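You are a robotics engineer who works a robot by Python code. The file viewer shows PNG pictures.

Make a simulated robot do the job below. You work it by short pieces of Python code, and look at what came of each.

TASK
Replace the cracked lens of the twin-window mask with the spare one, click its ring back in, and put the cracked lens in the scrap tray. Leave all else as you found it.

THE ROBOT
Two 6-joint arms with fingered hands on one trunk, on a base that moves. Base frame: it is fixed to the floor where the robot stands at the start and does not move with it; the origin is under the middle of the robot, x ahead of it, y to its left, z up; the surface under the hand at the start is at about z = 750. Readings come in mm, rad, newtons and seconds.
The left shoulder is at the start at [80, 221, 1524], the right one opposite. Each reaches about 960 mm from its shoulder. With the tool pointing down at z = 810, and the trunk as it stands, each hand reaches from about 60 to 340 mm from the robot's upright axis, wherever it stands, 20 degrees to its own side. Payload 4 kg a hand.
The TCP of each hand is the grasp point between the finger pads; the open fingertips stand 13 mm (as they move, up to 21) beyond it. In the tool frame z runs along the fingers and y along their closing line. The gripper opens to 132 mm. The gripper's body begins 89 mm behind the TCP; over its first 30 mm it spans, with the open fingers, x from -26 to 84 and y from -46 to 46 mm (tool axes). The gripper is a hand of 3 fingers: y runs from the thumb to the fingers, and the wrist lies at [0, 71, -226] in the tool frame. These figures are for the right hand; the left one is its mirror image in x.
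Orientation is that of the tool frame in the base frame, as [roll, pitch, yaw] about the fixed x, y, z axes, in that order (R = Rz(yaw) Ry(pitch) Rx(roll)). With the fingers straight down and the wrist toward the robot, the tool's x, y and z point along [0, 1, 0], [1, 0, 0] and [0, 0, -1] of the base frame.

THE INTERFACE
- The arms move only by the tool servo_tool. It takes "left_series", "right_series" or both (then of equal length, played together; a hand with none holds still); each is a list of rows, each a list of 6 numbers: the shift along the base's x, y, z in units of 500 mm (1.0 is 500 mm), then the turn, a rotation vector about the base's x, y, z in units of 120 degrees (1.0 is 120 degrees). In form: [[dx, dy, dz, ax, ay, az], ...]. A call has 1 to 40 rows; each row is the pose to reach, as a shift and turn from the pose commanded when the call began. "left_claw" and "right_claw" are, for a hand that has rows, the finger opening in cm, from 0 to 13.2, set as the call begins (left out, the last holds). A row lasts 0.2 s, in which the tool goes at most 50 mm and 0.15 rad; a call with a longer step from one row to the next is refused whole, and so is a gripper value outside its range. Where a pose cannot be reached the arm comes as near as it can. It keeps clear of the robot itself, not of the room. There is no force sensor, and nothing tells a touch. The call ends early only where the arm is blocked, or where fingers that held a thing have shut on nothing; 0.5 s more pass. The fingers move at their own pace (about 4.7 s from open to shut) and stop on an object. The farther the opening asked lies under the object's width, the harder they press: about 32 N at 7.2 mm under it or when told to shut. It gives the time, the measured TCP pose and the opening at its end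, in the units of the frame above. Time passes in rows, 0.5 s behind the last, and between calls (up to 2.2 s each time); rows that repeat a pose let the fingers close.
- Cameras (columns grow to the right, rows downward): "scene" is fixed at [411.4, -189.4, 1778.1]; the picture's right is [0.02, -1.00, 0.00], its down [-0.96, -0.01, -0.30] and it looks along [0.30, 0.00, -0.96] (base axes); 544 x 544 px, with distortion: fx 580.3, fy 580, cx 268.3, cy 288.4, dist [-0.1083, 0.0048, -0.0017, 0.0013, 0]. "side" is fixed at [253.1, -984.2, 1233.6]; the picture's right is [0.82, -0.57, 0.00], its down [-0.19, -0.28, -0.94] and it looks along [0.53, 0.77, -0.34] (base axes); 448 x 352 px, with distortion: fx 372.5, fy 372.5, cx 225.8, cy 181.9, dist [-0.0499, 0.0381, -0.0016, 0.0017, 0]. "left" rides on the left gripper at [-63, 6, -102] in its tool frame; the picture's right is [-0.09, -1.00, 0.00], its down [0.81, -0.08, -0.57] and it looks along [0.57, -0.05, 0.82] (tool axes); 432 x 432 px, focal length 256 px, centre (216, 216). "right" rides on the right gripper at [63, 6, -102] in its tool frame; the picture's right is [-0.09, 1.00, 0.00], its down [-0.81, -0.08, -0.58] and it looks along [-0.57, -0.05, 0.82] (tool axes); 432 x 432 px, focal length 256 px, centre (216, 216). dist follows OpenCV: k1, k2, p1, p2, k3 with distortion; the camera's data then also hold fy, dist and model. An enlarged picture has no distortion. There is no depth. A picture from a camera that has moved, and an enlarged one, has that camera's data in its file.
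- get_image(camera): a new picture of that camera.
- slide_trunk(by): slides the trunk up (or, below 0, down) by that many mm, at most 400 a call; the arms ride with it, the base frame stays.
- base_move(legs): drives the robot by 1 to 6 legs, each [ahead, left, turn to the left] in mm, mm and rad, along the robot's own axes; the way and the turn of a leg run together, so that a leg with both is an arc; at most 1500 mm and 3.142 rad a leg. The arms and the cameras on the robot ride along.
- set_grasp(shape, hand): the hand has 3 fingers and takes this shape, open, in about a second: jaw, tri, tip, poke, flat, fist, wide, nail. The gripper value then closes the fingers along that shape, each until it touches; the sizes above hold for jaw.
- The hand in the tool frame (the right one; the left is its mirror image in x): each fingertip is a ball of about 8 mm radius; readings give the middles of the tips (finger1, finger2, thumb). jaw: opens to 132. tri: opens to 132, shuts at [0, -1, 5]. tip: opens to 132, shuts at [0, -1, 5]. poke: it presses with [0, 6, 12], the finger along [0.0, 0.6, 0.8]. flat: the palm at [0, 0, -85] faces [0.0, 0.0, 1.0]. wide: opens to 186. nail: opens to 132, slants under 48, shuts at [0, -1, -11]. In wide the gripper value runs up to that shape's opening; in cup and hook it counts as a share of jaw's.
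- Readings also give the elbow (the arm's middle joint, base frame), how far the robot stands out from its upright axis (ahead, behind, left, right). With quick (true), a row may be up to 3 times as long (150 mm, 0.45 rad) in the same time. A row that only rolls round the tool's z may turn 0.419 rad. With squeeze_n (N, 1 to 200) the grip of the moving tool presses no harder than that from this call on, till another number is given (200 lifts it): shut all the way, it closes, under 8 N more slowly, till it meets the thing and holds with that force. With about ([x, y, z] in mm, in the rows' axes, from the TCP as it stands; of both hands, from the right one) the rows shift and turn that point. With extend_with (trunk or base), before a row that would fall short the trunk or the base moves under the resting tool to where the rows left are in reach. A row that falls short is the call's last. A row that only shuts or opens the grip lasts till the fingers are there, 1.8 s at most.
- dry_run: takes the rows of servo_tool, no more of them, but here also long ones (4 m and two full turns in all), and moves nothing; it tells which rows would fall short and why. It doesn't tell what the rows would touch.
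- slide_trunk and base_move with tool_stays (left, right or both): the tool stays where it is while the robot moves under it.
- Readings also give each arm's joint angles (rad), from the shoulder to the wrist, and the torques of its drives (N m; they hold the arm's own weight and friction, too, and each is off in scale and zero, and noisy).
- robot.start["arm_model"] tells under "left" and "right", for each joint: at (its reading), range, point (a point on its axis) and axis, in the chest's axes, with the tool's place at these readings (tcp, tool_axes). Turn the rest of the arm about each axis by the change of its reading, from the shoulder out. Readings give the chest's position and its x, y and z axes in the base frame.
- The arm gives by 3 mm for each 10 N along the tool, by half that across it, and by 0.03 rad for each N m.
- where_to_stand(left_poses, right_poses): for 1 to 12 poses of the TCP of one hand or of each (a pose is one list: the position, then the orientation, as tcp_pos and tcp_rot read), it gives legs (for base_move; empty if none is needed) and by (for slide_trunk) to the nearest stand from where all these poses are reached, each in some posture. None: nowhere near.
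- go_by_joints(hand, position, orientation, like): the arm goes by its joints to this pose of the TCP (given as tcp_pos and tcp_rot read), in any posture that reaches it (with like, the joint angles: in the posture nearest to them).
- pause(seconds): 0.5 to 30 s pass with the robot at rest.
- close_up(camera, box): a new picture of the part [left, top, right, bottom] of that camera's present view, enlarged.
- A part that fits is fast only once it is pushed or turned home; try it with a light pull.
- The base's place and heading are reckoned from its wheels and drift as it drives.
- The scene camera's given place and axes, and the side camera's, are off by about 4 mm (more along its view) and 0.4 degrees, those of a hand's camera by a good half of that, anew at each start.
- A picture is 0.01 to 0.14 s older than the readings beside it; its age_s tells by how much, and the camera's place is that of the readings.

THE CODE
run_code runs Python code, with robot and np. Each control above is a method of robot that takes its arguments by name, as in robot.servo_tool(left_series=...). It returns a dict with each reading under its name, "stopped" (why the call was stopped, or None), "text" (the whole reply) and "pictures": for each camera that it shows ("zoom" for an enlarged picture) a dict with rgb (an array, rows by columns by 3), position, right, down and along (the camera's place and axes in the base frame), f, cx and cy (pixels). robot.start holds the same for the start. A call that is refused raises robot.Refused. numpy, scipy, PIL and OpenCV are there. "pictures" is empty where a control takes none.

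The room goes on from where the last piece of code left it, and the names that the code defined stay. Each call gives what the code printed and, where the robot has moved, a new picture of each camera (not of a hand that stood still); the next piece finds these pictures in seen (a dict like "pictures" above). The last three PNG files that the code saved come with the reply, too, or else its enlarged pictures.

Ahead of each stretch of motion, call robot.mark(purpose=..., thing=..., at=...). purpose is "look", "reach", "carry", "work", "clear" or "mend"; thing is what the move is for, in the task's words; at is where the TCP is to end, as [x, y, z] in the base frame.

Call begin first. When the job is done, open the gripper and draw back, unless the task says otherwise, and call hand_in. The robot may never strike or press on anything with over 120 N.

Request:
begin()

```text
The code runs in /workdir/runs/start0.
clock: 0.0
left_tcp_pos: [566.7, 33.2, 898.4]
left_tcp_rot: [-3.14, -0.002, 1.571]
left_gripper_width: 131.8
left_shape: jaw
left_fingertips: [[-12.3, 73.4, 4.5], [11.9, 74.5, 4.9], [0.3, -74.7, 4.0]]
left_joint angles: [-0.326, 0.679, 0.0, 0.616, 0.223, -1.957, 0.339]
left_joint torques: [-1.83, 20.22, 0.88, 6.08, -0.13, -0.62, -0.02]
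left_elbow: [333.3, 135.2, 1257.9]
right_tcp_pos: [558.8, -388.4, 899.8]
right_tcp_rot: [-3.14, -0.002, 1.569]
right_gripper_width: 132.1
right_shape: jaw
right_fingertips: [[12.1, 74.3, 4.5], [-12.5, 73.8, 4.8], [0.0, -75.4, 4.6]]
right_joint angles: [0.295, 0.607, 0.0, 0.745, -0.208, -2.019, -0.319]
right_joint torques: [-1.21, 18.6, 0.87, 6.94, -0.12, -0.42, 0.13]
right_elbow: [315.6, -292.1, 1233.1]
trunk travel left (down, up): [-777.0, 63.0]
robot x, y, heading: [-0.5, -0.1, 0.002]
stands out: [700.0, 290.0, 310.0, 437.0]
chest position: [3.8, -2.2, 1524.5]
chest axes: [[1.0, 0.0, -0.0034], [0.0, 1.0, 0.001], [0.0034, -0.001, 1.0]]
at 0 s; pictures: scene, right, left, side
```

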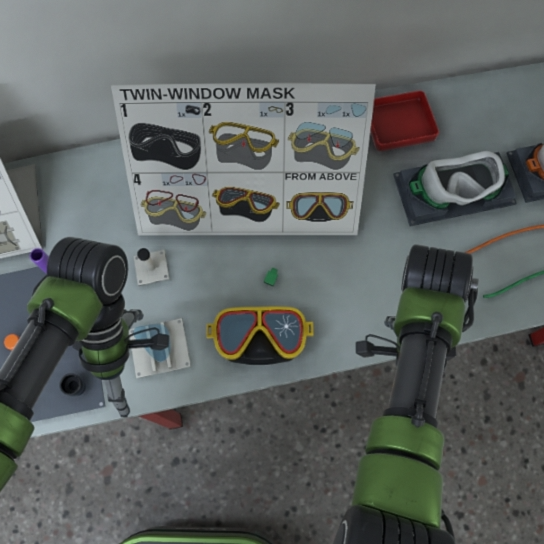

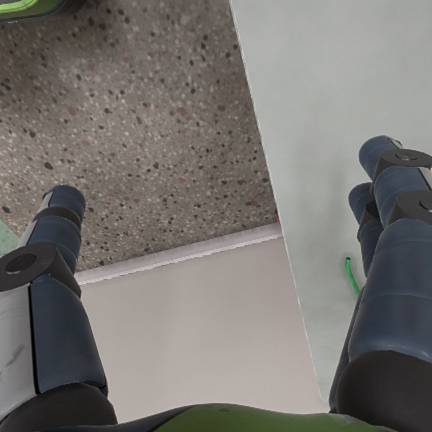

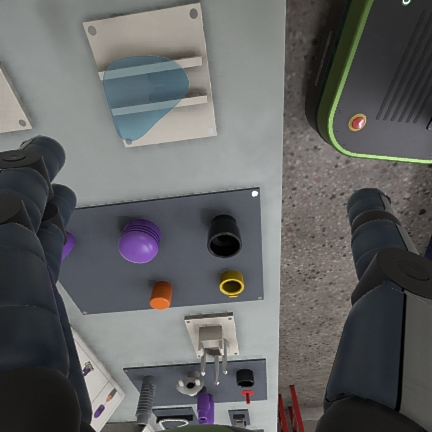

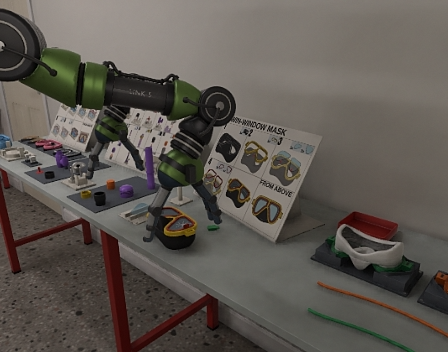

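```python
from PIL import Image
import cv2
def save(p,name):
    Image.fromarray(p['rgb']).save(name)
def zoom(cam,box,name):
    r=robot.close_up(camera=cam,box=box)
    p=r['pictures']['zoom']
    save(p,name)
    return p
z1=zoom('scene',[105,75,385,245],'a.png')
z2=zoom('scene',[200,275,320,395],'b.png')
z3=zoom('scene',[110,230,300,390],'c.png')
for z in (z1,z2,z3): print({k:(v if k!='rgb' else v.shape) for k,v in z.items()})
print(robot.start.keys())
print(robot.start['arm_model'])
```

```text
{'position': array([ 411.4, -189.4, 1778.1]), 'right': array([ 0.0155, -0.9999,  0.    ]), 'down': array([-0.9552, -0.0148, -0.2957]), 'along': array([ 0.2956,  0.0046, -0.9553]), 'f': 1103.6, 'cx': 318.3, 'cy': 520.9, 'age_s': 0.034, 'rgb': (544, 544, 3)}
{'position': array([ 411.4, -189.4, 1778.1]), 'right': array([ 0.0155, -0.9999,  0.    ]), 'down': array([-0.9552, -0.0148, -0.2957]), 'along': array([ 0.2956,  0.0046, -0.9553]), 'f': 2613.0, 'cx': 309.9, 'cy': 60.5, 'age_s': 0.034, 'rgb': (544, 544, 3)}
{'position': array([ 411.4, -189.4, 1778.1]), 'right': array([ 0.0155, -0.9999,  0.    ]), 'down': array([-0.9552, -0.0148, -0.2957]), 'along': array([ 0.2956,  0.0046, -0.9553]), 'f': 1642.2, 'cx': 454.0, 'cy': 209.4, 'age_s': 0.034, 'rgb': (544, 544, 3)}
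dict_keys(['stopped', 'text', 'clock', 'left_tcp_pos', 'left_tcp_rot', 'left_gripper_width', 'left_shape', 'left_fingertips', 'left_joint angles', 'left_joint torques', 'left_elbow', 'right_tcp_pos', 'right_tcp_rot', 'right_gripper_width', 'right_shape', 'right_fingertips', 'right_joint angles', 'right_joint torques', 'right_elbow', 'trunk travel left (down, up)', 'robot x, y, heading', 'stands out', 'chest position', 'chest axes', 'pictures', 'arm_model'])
{'left': {'at': [-0.32568, 0.67946, 0.0, 0.6168, 0.22305, -1.95704, 0.33877], 'range': [[-1.8675, 1.8675], [-1.15192, 2.16421], [0.0, 0.0], [0.03491, 2.56563], [-2.86234, 2.86234], [-2.00713, 2.00713], [-3.00197, 3.00197]], 'point': [[74.5, 222.4, 103.8], [74.9, 222.3, 0.2], [142.2, 199.6, -87.1], [327.0, 137.2, -266.7], [417.3, 106.7, -332.6], [629.6, 35.0, -394.9], [584.9, 35.0, -448.7]], 'axis': [[-0.0034, 0.001, 1.0], [-0.32, -0.9474, -0.0001], [0.0, 0.0, 0.0], [-0.32, -0.9474, -0.0001], [-0.9128, 0.3083, 0.2677], [-0.256, -0.9429, 0.2129], [0.6385, 0.0004, 0.7696]], 'slides': [False, False, False, False, False, False, False], 'tcp': [560.1, 34.9, -620.9], 'tool_axes': [[0.0003, 1.0, -0.0008], [1.0, -0.0003, 0.0056], [0.0056, -0.0008, -1.0]]}, 'right': {'at': [0.29461, 0.6079, 0.0, 0.74595, -0.20804, -2.0197, -0.32009], 'range': [[-1.8675, 1.8675], [-1.15192, 2.16421], [0.0, 0.0], [0.03491, 2.56563], [-2.86234, 2.86234], [-2.00713, 2.00713], [-3.00197, 3.00197]], 'point': [[74.5, -219.2, 104.2], [74.9, -219.3, 0.6], [136.7, -238.1, -91.5], [310.6, -290.8, -284.7], [405.3, -319.6, -344.9], [622.8, -385.5, -394.2], [578.1, -385.6, -448.1]], 'axis': [[0.0034, -0.001, -1.0], [-0.2903, -0.9569, 0.0], [0.0, 0.0, 0.0], [-0.2903, -0.9569, 0.0], [0.9352, -0.2837, -0.2118], [-0.2422, -0.949, 0.2018], [-0.6386, -0.0006, -0.7696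]], 'slides': [False, False, False, False, False, False, False], 'tcp': [553.3, -385.7, -620.2], 'tool_axes': [[0.0, 1.0, -0.0009], [1.0, 0.0, 0.0055], [0.0055, -0.0009, -1.0]]}}
at 0 s; pictures: a.png, b.png, c.png
```

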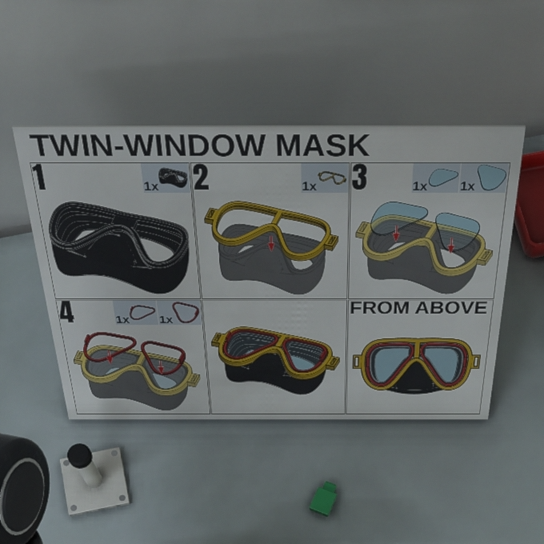

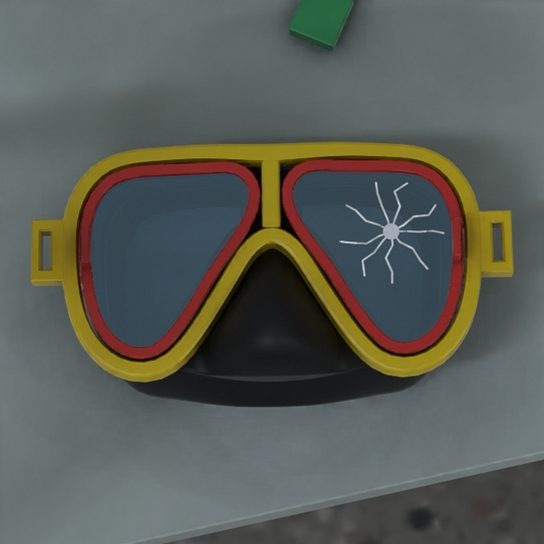

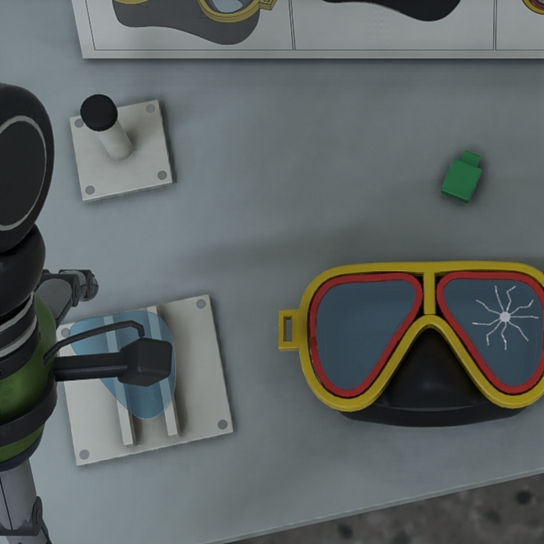

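```python
z1=zoom('scene',[255,295,325,365],'a.png')
z2=zoom('side',[140,185,230,260],'b.png')
z3=zoom('side',[100,140,220,250],'c.png')
for z in (z1,z2,z3): print({k:(v if k!='rgb' else v.shape) for k,v in z.items()})
```

```text
{'position': array([ 411.4, -189.4, 1778.1]), 'right': array([ 0.0155, -0.9999,  0.    ]), 'down': array([-0.9552, -0.0148, -0.2957]), 'along': array([ 0.2956,  0.0046, -0.9553]), 'f': 4488.0, 'cx': 103.6, 'cy': -51.1, 'age_s': 0.034, 'rgb': (544, 544, 3)}
{'position': array([ 253.1, -984.2, 1233.6]), 'right': array([ 0.8237, -0.5671,  0.    ]), 'down': array([-0.1937, -0.2813, -0.9399]), 'along': array([ 0.533 ,  0.7741, -0.3415]), 'f': 1736.2, 'cx': 415.4, 'cy': -14.6, 'age_s': 0.041, 'rgb': (352, 448, 3)}
{'position': array([ 253.1, -984.2, 1233.6]), 'right': array([ 0.8237, -0.5671,  0.    ]), 'down': array([-0.1937, -0.2813, -0.9399]), 'along': array([ 0.533 ,  0.7741, -0.3415]), 'f': 1182.5, 'cx': 434.6, 'cy': 133.5, 'age_s': 0.041, 'rgb': (352, 448, 3)}
at 0 s; pictures: a.png, b.png, c.png
```

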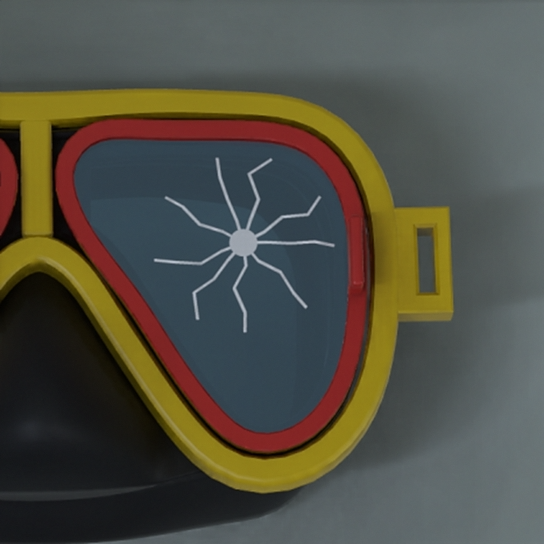

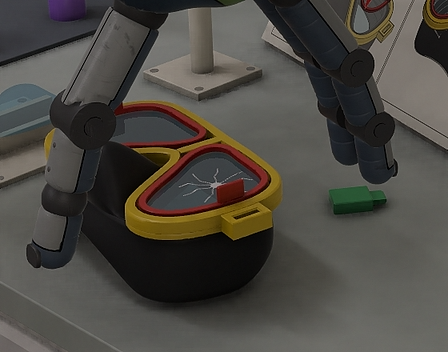

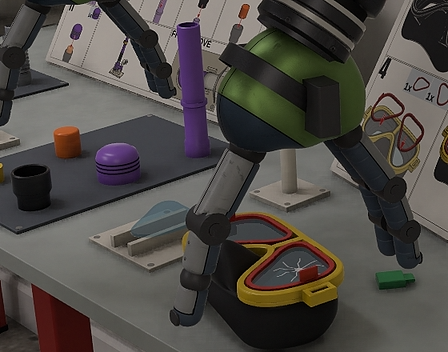

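```python
zoom('scene',[125,165,215,240],'a.png')
zoom('scene',[280,165,365,240],'b.png')
zoom('scene',[280,95,370,175],'c.png')
```

```text
at 0 s; pictures: a.png, b.png, c.png
```

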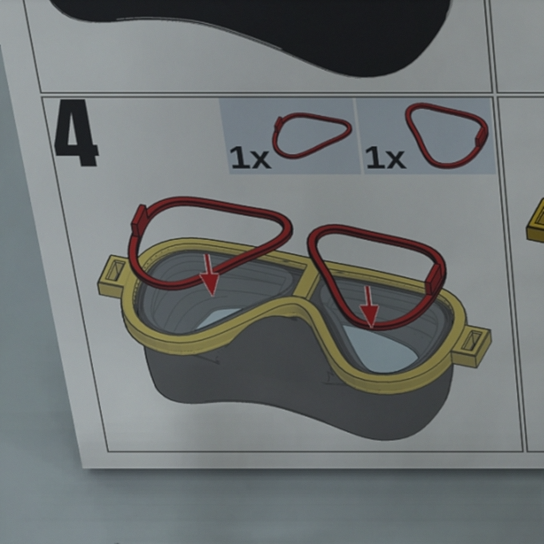

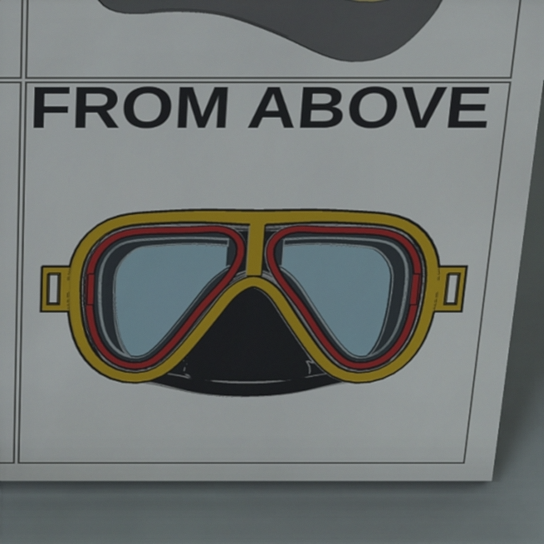

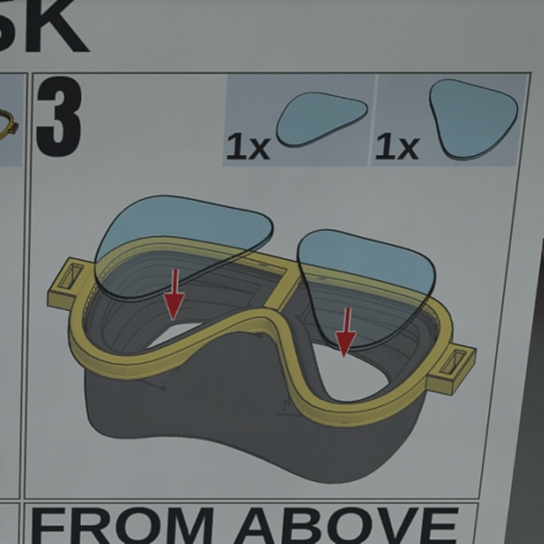

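```python
zp=zoom('scene',[120,235,180,295],'a.png')
zl=zoom('left',[60,0,240,180],'b.png')
zt=zoom('scene',[360,75,460,175],'c.png')
print({k:(v if k!='rgb' else v.shape) for k,v in zl.items()})
print({k:(v if k!='rgb' else v.shape) for k,v in robot.start['pictures']['scene'].items()})
print({k:(v if k!='rgb' else v.shape) for k,v in robot.start['pictures']['side'].items()})
```

```text
{'position': array([ 571.1,  -31.3, 1001.1]), 'right': array([-9.957e-01, -9.280e-02,  7.000e-04]), 'down': array([-0.0754,  0.8135,  0.5766]), 'along': array([-0.0542,  0.5741, -0.817 ]), 'f': 614.9, 'cx': 374.4, 'cy': 518.4, 'age_s': 0.046, 'rgb': (432, 432, 3)}
{'position': array([ 411.4, -189.4, 1778.1]), 'right': array([ 0.0155, -0.9999,  0.    ]), 'down': array([-0.9552, -0.0148, -0.2957]), 'along': array([ 0.2956,  0.0046, -0.9553]), 'f': 580.3, 'cx': 268.3, 'cy': 288.4, 'fy': 580.0, 'dist': array([-0.1083,  0.0048, -0.0017,  0.0013,  0.    ]), 'model': 'radial', 'age_s': 0.034, 'rgb': (544, 544, 3)}
{'position': array([ 253.1, -984.2, 1233.6]), 'right': array([ 0.8237, -0.5671,  0.    ]), 'down': array([-0.1937, -0.2813, -0.9399]), 'along': array([ 0.533 ,  0.7741, -0.3415]), 'f': 372.5, 'cx': 225.8, 'cy': 181.9, 'fy': 372.5, 'dist': array([-0.0499,  0.0381, -0.0016,  0.0017,  0.    ]), 'model': 'radial', 'age_s': 0.041, 'rgb': (352, 448, 3)}
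at 0 s; pictures: a.png, b.png, c.png
```

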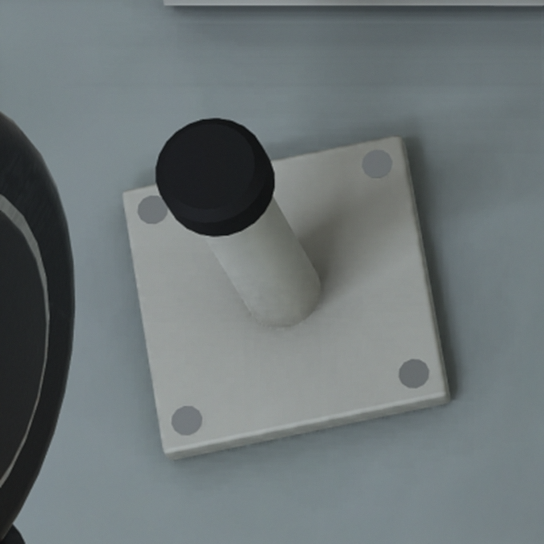

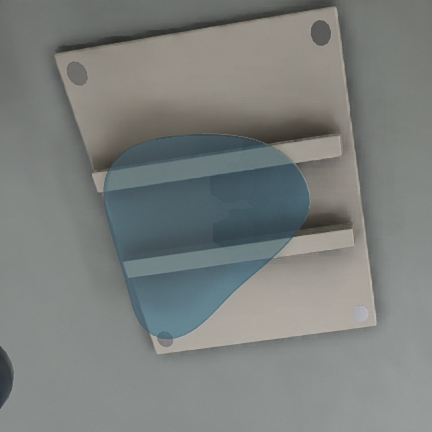

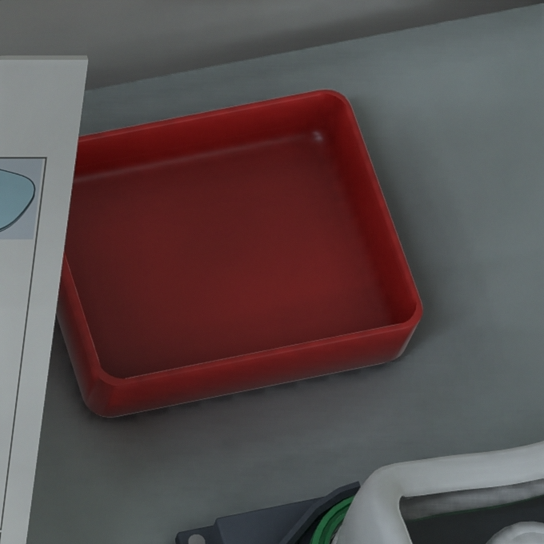

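```python
s1=zoom('side',[155,205,205,255],'a.png')
s2=zoom('side',[115,170,200,235],'b.png')
s3=zoom('side',[290,180,448,310],'c.png')
```

```text
at 0 s; pictures: a.png, b.png, c.png
```

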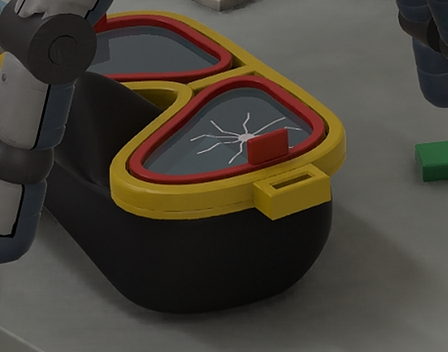

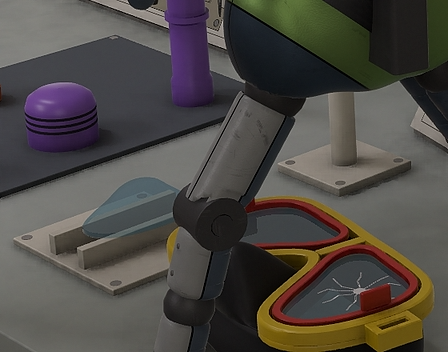

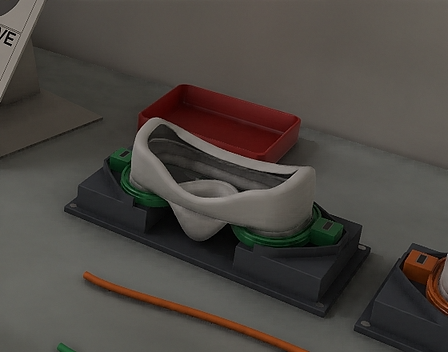

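```python
from scipy.spatial.transform import Rotation as Rot
np.set_printoptions(precision=2,suppress=True,linewidth=160)
def ray(p,u,v):
    if 'dist' in p and p['dist'] is not None:
        K=np.array([[p['f'],0,p['cx']],[0,p.get('fy',p['f']),p['cy']],[0,0,1]])
        x,y=cv2.undistortPoints(np.array([[[u,v]]],float),K,np.array(p['dist'])).ravel()
    else:
        x,y=(u-p['cx'])/p['f'],(v-p['cy'])/p['f']
    d=p['along']+x*p['right']+y*p['down']
    return np.array(p['position'],float),d/np.linalg.norm(d)
def onz(p,u,v,z):
    o,d=ray(p,u,v); return o+d*(z-o[2])/d[2]
def tri(*obs):
    A=np.zeros((3,3));b=np.zeros(3);rs=[]
    for p,u,v in obs:
        o,d=ray(p,u,v);M=np.eye(3)-np.outer(d,d);A+=M;b+=M@o;rs.append((o,M))
    X=np.linalg.solve(A,b)
    return X,[round(float(np.linalg.norm(M@(X-o))),2) for o,M in rs]
def proj(p,X):
    X=np.atleast_2d(X)-p['position']
    z=X@p['along'];x=X@p['right']/z;y=X@p['down']/z
    if 'dist' in p:
        k1,k2,p1,p2,k3=p['dist'];r2=x*x+y*y;f=1+k1*r2+k2*r2**2+k3*r2**3
        x,y=x*f+2*p1*x*y+p2*(r2+2*x*x),y*f+p1*(r2+2*y*y)+2*p2*x*y
    return np.c_[p['f']*x+p['cx'],p.get('fy',p['f'])*y+p['cy']]
def big(p,name,k=2,gamma=0.7,grid=0):
    im=p['rgb'] if isinstance(p,dict) else p
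    im=(255*(im/255.)**gamma).astype(np.uint8)
    im=cv2.resize(im,None,fx=k,fy=k,interpolation=cv2.INTER_CUBIC)
    Image.fromarray(im).save(name)
S_m=zoom('scene',[245,290,325,370],'a.png')
D_m=zoom('side',[150,205,210,255],'b.png')
big(S_m,'a.png');big(D_m,'b.png')
D_p=s2;S_p=zp;L_l=zl
big(D_p,'c.png')
```

```text
at 0 s; pictures: a.png, b.png, c.png
```

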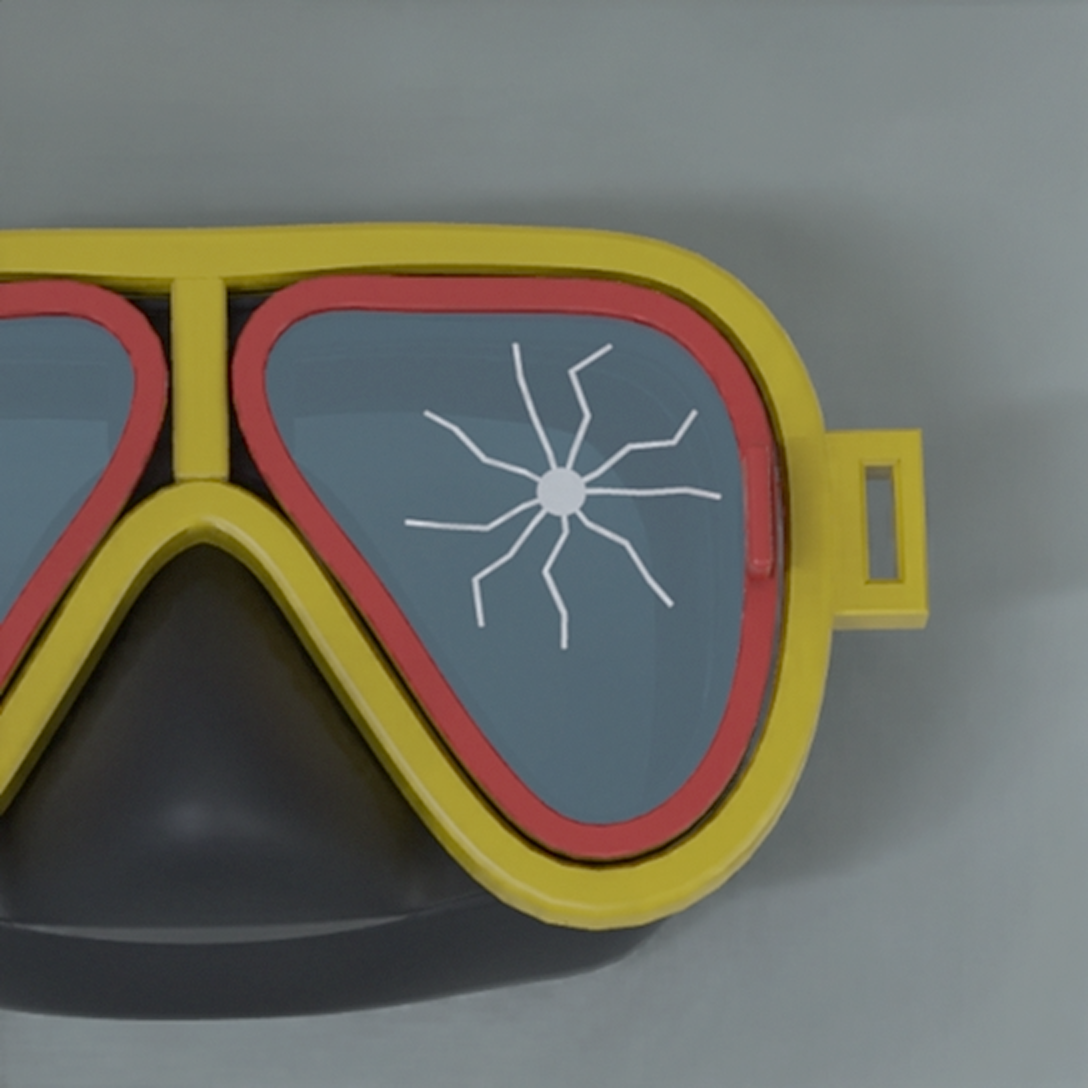

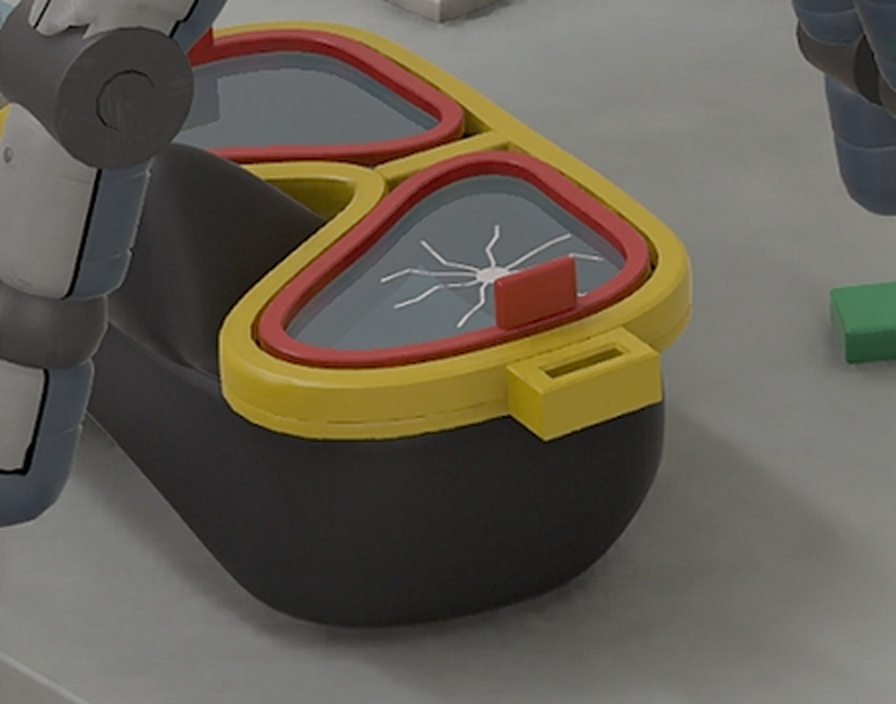

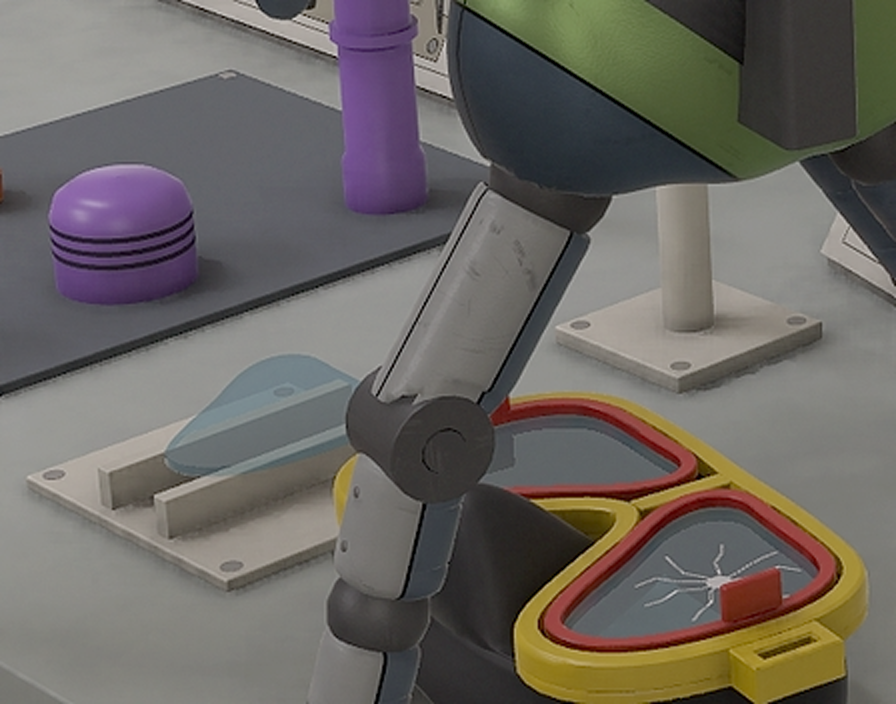

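```python
def h(p,u,v,k=2): return (p,(u+0.5)/k-0.5,(v+0.5)/k-0.5)
print('crack centre',tri(h(S_m,561,491),h(D_m,491,274)))
print('lug far outer top',tri(h(S_m,921,430),h(D_m,660,352)))
print('lug near outer top',tri(h(S_m,928,611),h(D_m,542,393)))
print('lug near outer bot',tri(h(S_m,925,628),h(D_m,546,440)))
print('tab far top',tri(h(S_m,759,445),h(D_m,571,258)))
print('tab near top',tri(h(S_m,762,568),h(D_m,499,281)))
print('bridge far',tri(h(S_m,199,279),h(D_m,497,136)))
print('bridge near',tri(h(S_m,202,478),h(D_m,381,176)))
print('post screws',tri((S_p,186,420),h(D_p,579,325)),tri((S_p,413,373),h(D_p,680,366)),tri((S_p,377,164),h(D_p,796,320)))
S_l=zoom('scene',[120,305,200,385],'a.png')
D_l=zoom('side',[115,192,165,232],'b.png')
big(S_l,'a.png');big(D_l,'b.png');big(L_l,'c.png')
```

```text
crack centre (array([ 646.13, -217.3 ,  806.7 ]), [1.81, 1.81])
lug far outer top (array([ 654.82, -263.1 ,  807.67]), [2.09, 2.09])
lug near outer top (array([ 631.16, -263.72,  807.06]), [1.76, 1.76])
lug near outer bot (array([ 631.17, -264.07,  797.97]), [1.96, 1.96])
tab far top (array([ 649.53, -241.8 ,  818.94]), [1.84, 1.84])
tab near top (array([ 634.22, -242.32,  818.81]), [2.31, 2.31])
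bridge far (array([ 672.55, -170.89,  809.49]), [1.87, 1.87])
bridge near (array([ 646.99, -171.81,  808.26]), [2.07, 2.07])
post screws (array([739.39,  52.53, 758.54]), [2.81, 2.81]) (array([750.53,   6.21, 758.22]), [2.87, 2.87]) (array([796.85,  16.71, 758.73]), [3.19, 3.19])
at 0 s; pictures: a.png, b.png, c.png
```

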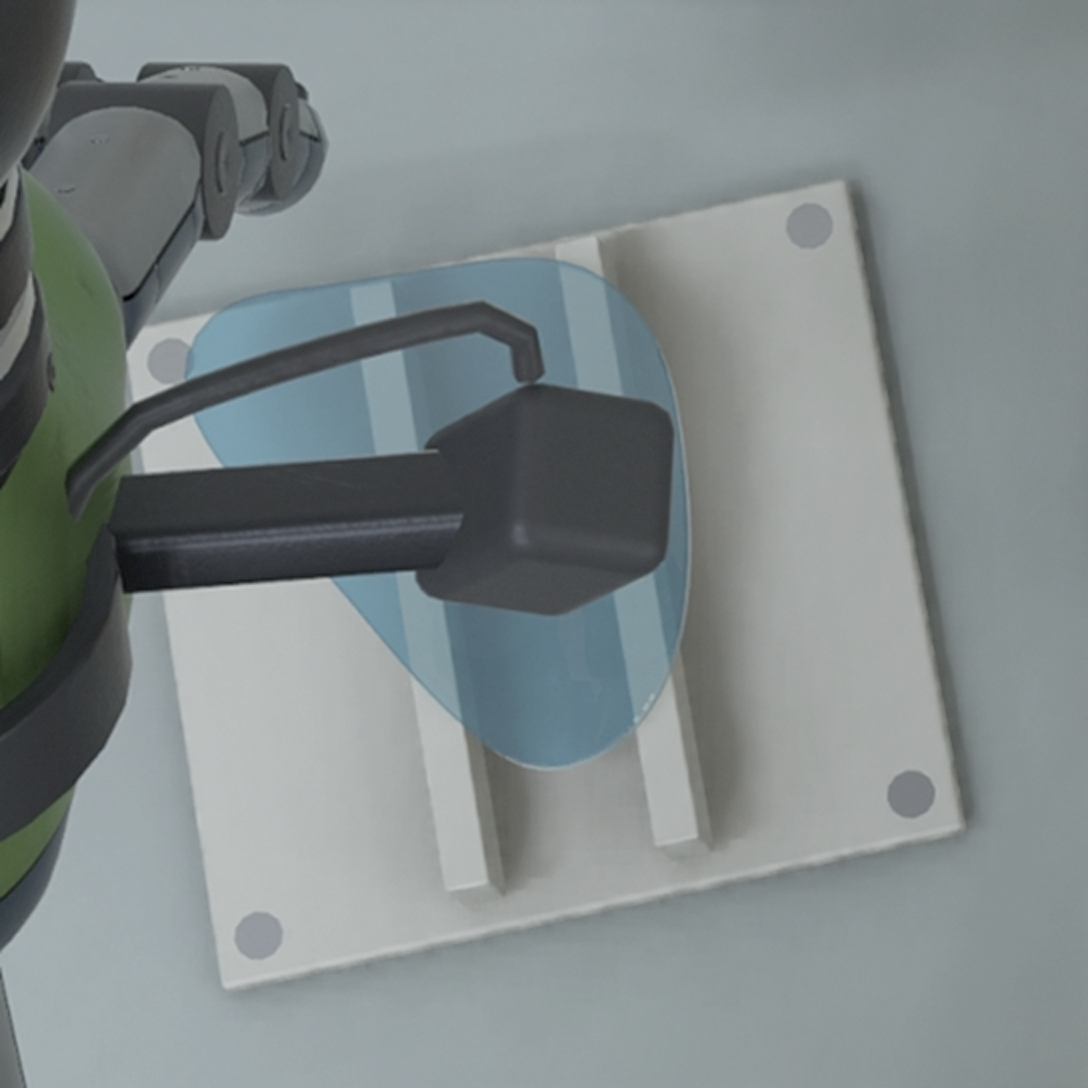

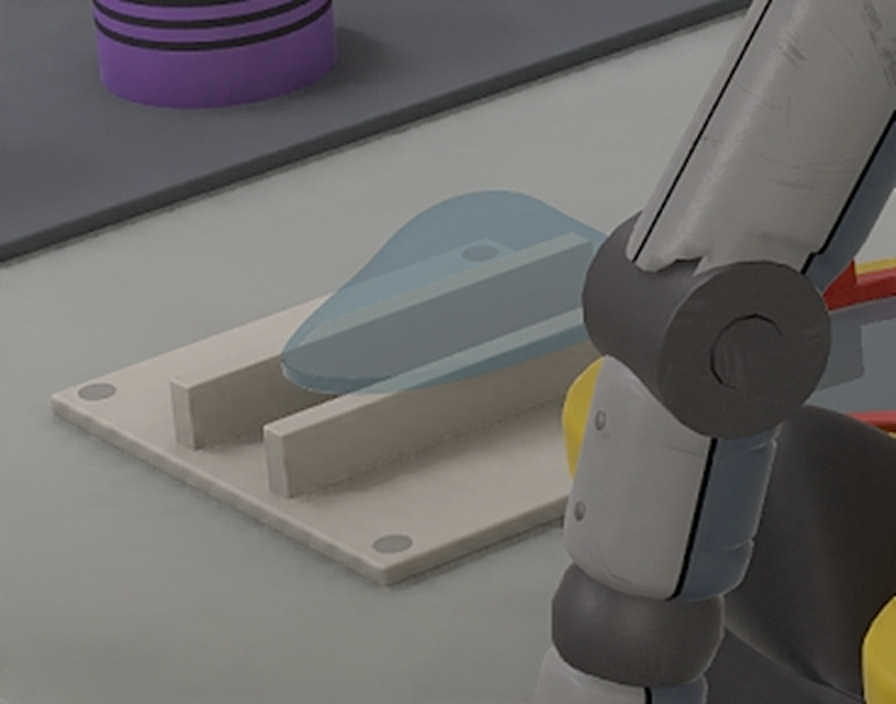

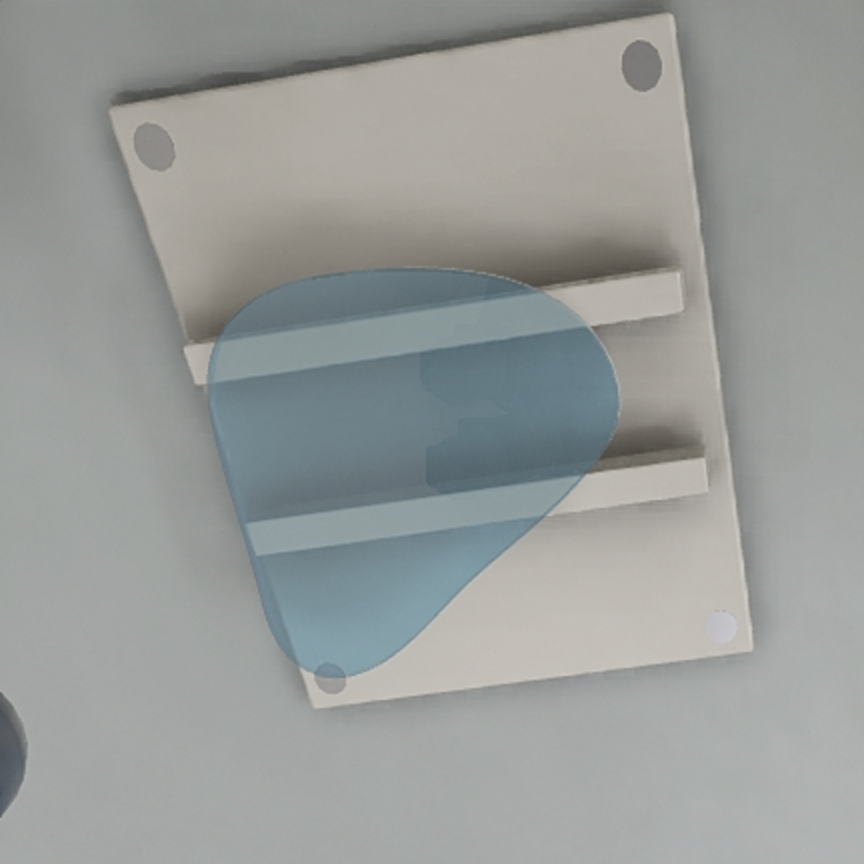

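```python
S0=robot.start['pictures']['scene'];D0=robot.start['pictures']['side'];L0=robot.start['pictures']['left'];R0=robot.start['pictures']['right']
sc=[onz(S_p,u,v,758.4) for u,v in [(186,420),(413,373),(377,164),(152,209)]]
c=np.mean(sc,0);print('post base',c)
for z in (820,830,840,850): print(z,onz(S_p,207,170,z))
print('rack screws',tri(h(S_l,258,935),h(D_l,96,391),h(L_l,720,627)),tri(h(S_l,911,794),h(D_l,391,544),h(L_l,642,66)),tri(h(S_l,169,361),h(D_l,479,253),h(L_l,330,678)),tri(h(S_l,809,226),h(L_l,154,147)))
print('rail top near',tri(h(S_l,697,838),h(D_l,283,436),h(L_l,681,270)),tri(h(S_l,489,884),h(D_l,189,389),h(L_l,705,458)))
print('board BR',tri((S0,357,235),(D0,275,242)),'TR',tri((S0,376,84),(D0,322,137)))
print('board BL',onz(S0,137,235,753),'TL',onz(S0,111,85,990))
print('tray',tri((zt,420,318),(s3,262,160)),tri((zt,340,92),(s3,299,117)), onz(zt,105,382,780))
print('purple top',tri((S0,39,256),(D0,149,148)))
print('green',tri((S0,271,277),(D0,213,227)))
print('table edge',onz(S0,130,417,750),onz(S0,380,362,750),onz(S0,540,326,750))
print('base front',onz(S0,190,530,250),onz(S0,190,530,350))
a=zoom('side',[130,120,240,250],'a.png');big(a,'a.png')
b=zoom('right',[300,110,432,242],'b.png');big(b,'b.png')
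c_=zoom('side',[130,205,175,250],'c.png');big(c_,'c.png')
```

```text
post base [765.29  35.62 758.4 ]
820 [768.93  38.76 820.  ]
830 [765.2   36.38 830.  ]
840 [761.47  34.   840.  ]
850 [757.74  31.62 850.  ]
rack screws (array([567.86,  43.07, 755.9 ]), [3.41, 1.5, 1.97]) (array([587.38, -42.52, 756.13]), [2.95, 1.43, 1.52]) (array([645.24,  60.53, 756.79]), [3.75, 1.67, 2.09]) (array([656.83, -26.61, 779.67]), [1.0, 1.0])
rail top near (array([579.38, -16.61, 767.66]), [3.18, 1.85, 1.35]) (array([573.25,  10.64, 767.33]), [3.38, 1.84, 1.56])
board BR (array([ 839.24, -352.98,  756.73]), [2.98, 2.98]) TR (array([ 988.44, -350.74, 1014.58]), [1.45, 1.45])
board BL [831.77  68.93 753.  ] TL [998.98  77.04 990.  ]
tray (array([1056.54, -523.3 ,  772.38]), [2.04, 2.04]) (array([1153.65, -498.24,  779.27]), [3.42, 3.42]) [1020.28 -398.97  780.  ]
purple top (array([734.92, 188.92, 905.93]), [4.38, 4.38])
green (array([ 752.5 , -190.34,  757.34]), [3.13, 3.13])
table edge [488.94  54.99 750.  ] [ 594.23 -386.93  750.  ] [ 663.6  -691.08  750.  ]
base front [249.88   3.75 250.  ] [260.45  -8.89 350.  ]
at 0 s; pictures: a.png, b.png, c.png
```

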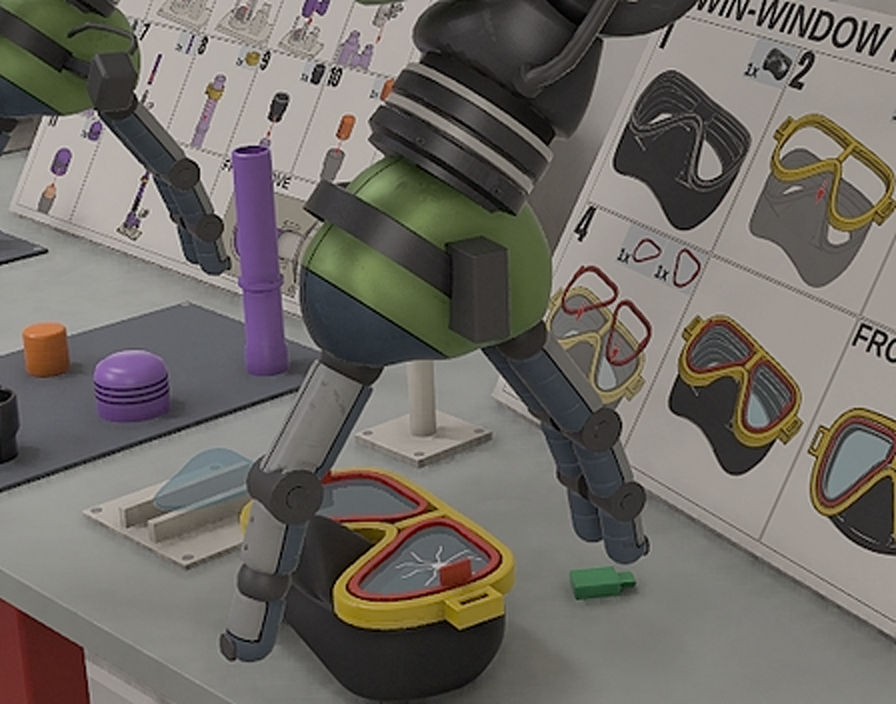

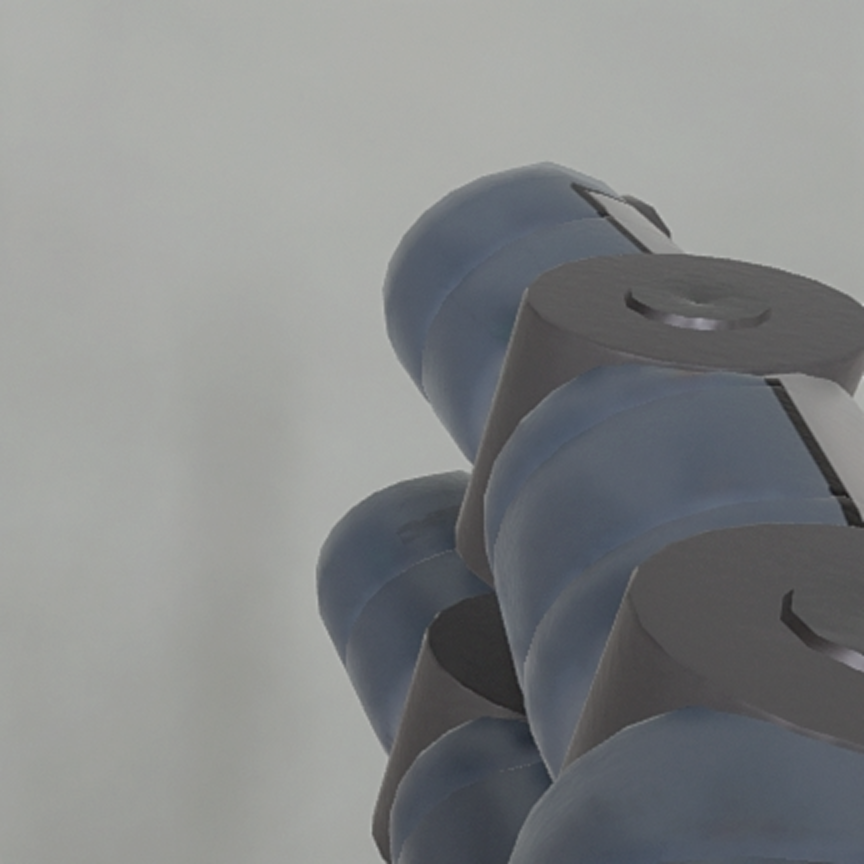

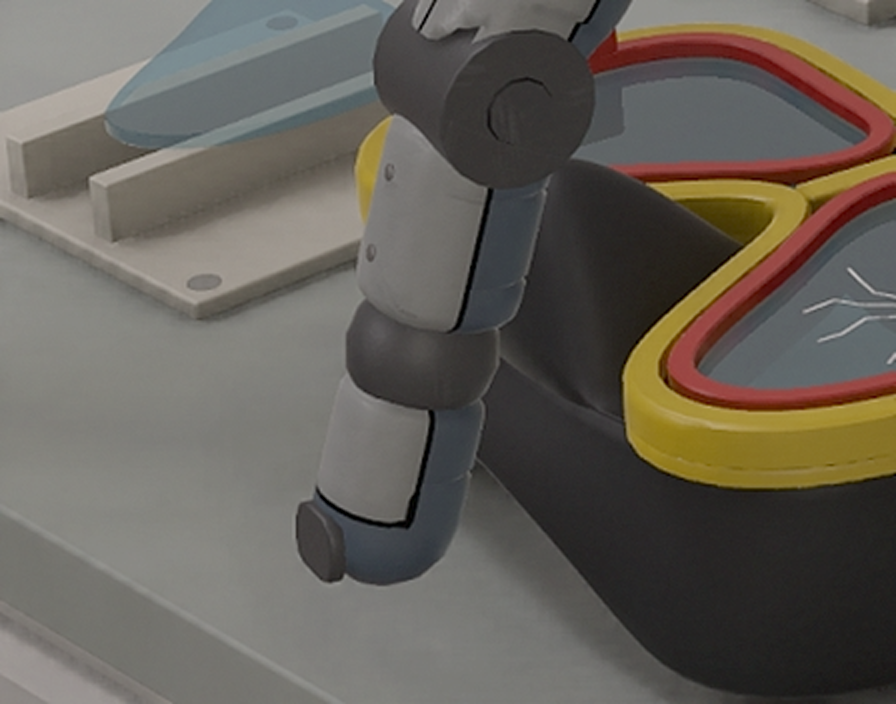

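```python
st=robot.start
def pose(r,hand): return np.array(r[hand+'_tcp_pos'],float),Rot.from_euler('xyz',r[hand+'_tcp_rot']).as_matrix()
def tips(r,hand,t=None):
    p,R=pose(r,hand); t=np.array(r[hand+'_fingertips']) if t is None else np.array(t); return p+t@R.T
TN={'right':np.array([[12,74,4.7],[-12,74,4.7],[0,-75,4.3]]),'left':np.array([[-12,74,4.7],[12,74,4.7],[0,-75,4.3]])}
def up(p,k=2,gamma=0.7):
    im=(255*(p['rgb']/255.)**gamma).astype(np.uint8)
    return np.ascontiguousarray(cv2.resize(im,None,fx=k,fy=k,interpolation=cv2.INTER_CUBIC))
def poly(im,p,X,col=(0,255,0),k=2,closed=True):
    uv=(proj(p,X)+0.5)*k-0.5
    cv2.polylines(im,[np.round(uv*16).astype(np.int32)],closed,col,1,cv2.LINE_AA,4)
def ball(p,C,r=8):
    d=C-p['position'];L=np.linalg.norm(d);d/=L
    a=np.cross(d,[0.3,0.5,0.8]);a/=np.linalg.norm(a);b=np.cross(d,a)
    t=np.linspace(0,2*np.pi,60)[:,None]
    rr=r*np.sqrt(1-(r/L)**2)
    return C-d*r*r/L+rr*(np.cos(t)*a+np.sin(t)*b)
def zoom_at(cam,base,X,half):
    u,v=proj(base,X)[0]
    H,W=base['rgb'].shape[:2]
    hx=half*W/H
    u=np.clip(u,hx,W-hx);v=np.clip(v,half,H-half)
    return robot.close_up(camera=cam,box=[float(u-hx),float(v-half),float(u+hx),float(v+half)])['pictures']['zoom']
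TL=tips(st,'left',TN['left']);TR=tips(st,'right',TN['right'])
cal={}
cal['D_rt']=zoom_at('side',D0,TR[2],20);cal['D_rf']=zoom_at('side',D0,TR[1],20)
cal['D_lt']=zoom_at('side',D0,TL[2],20);cal['D_lf']=zoom_at('side',D0,TL[0],20)
cal['S_lt']=zoom_at('scene',S0,TL[2],25);cal['S_lf']=zoom_at('scene',S0,TL[0],25)
ims={}
for k,p in cal.items():
    im=up(p,1,0.6)
    for C in list(TL)+list(TR): poly(im,p,ball(p,C),k=1)
    ims[k]=im
big(np.vstack([np.hstack([ims['D_rt'],ims['D_rf']]),np.hstack([ims['D_lt'],ims['D_lf']])]),'a.png',1,1)
big(np.hstack([ims['S_lt'],ims['S_lf']]),'b.png',1,1)
cal['L_t']=zoom_at('left',L0,TL[2],50);cal['L_f']=zoom_at('left',L0,(TL[0]+TL[1])/2,60)
cal['R_t']=zoom_at('right',R0,TR[2],50);cal['R_f']=zoom_at('right',R0,(TR[0]+TR[1])/2,60)
for k in ('L_t','L_f','R_t','R_f'):
    p=cal[k];im=up(p,1,0.6)
    for C in (TL if k[0]=='L' else TR): poly(im,p,ball(p,C),k=1)
    ims[k]=im
big(np.vstack([np.hstack([ims['L_t'],ims['L_f']]),np.hstack([ims['R_t'],ims['R_f']])]),'c.png',1,1)
```

```text
at 0 s; pictures: a.png, b.png, c.png
```

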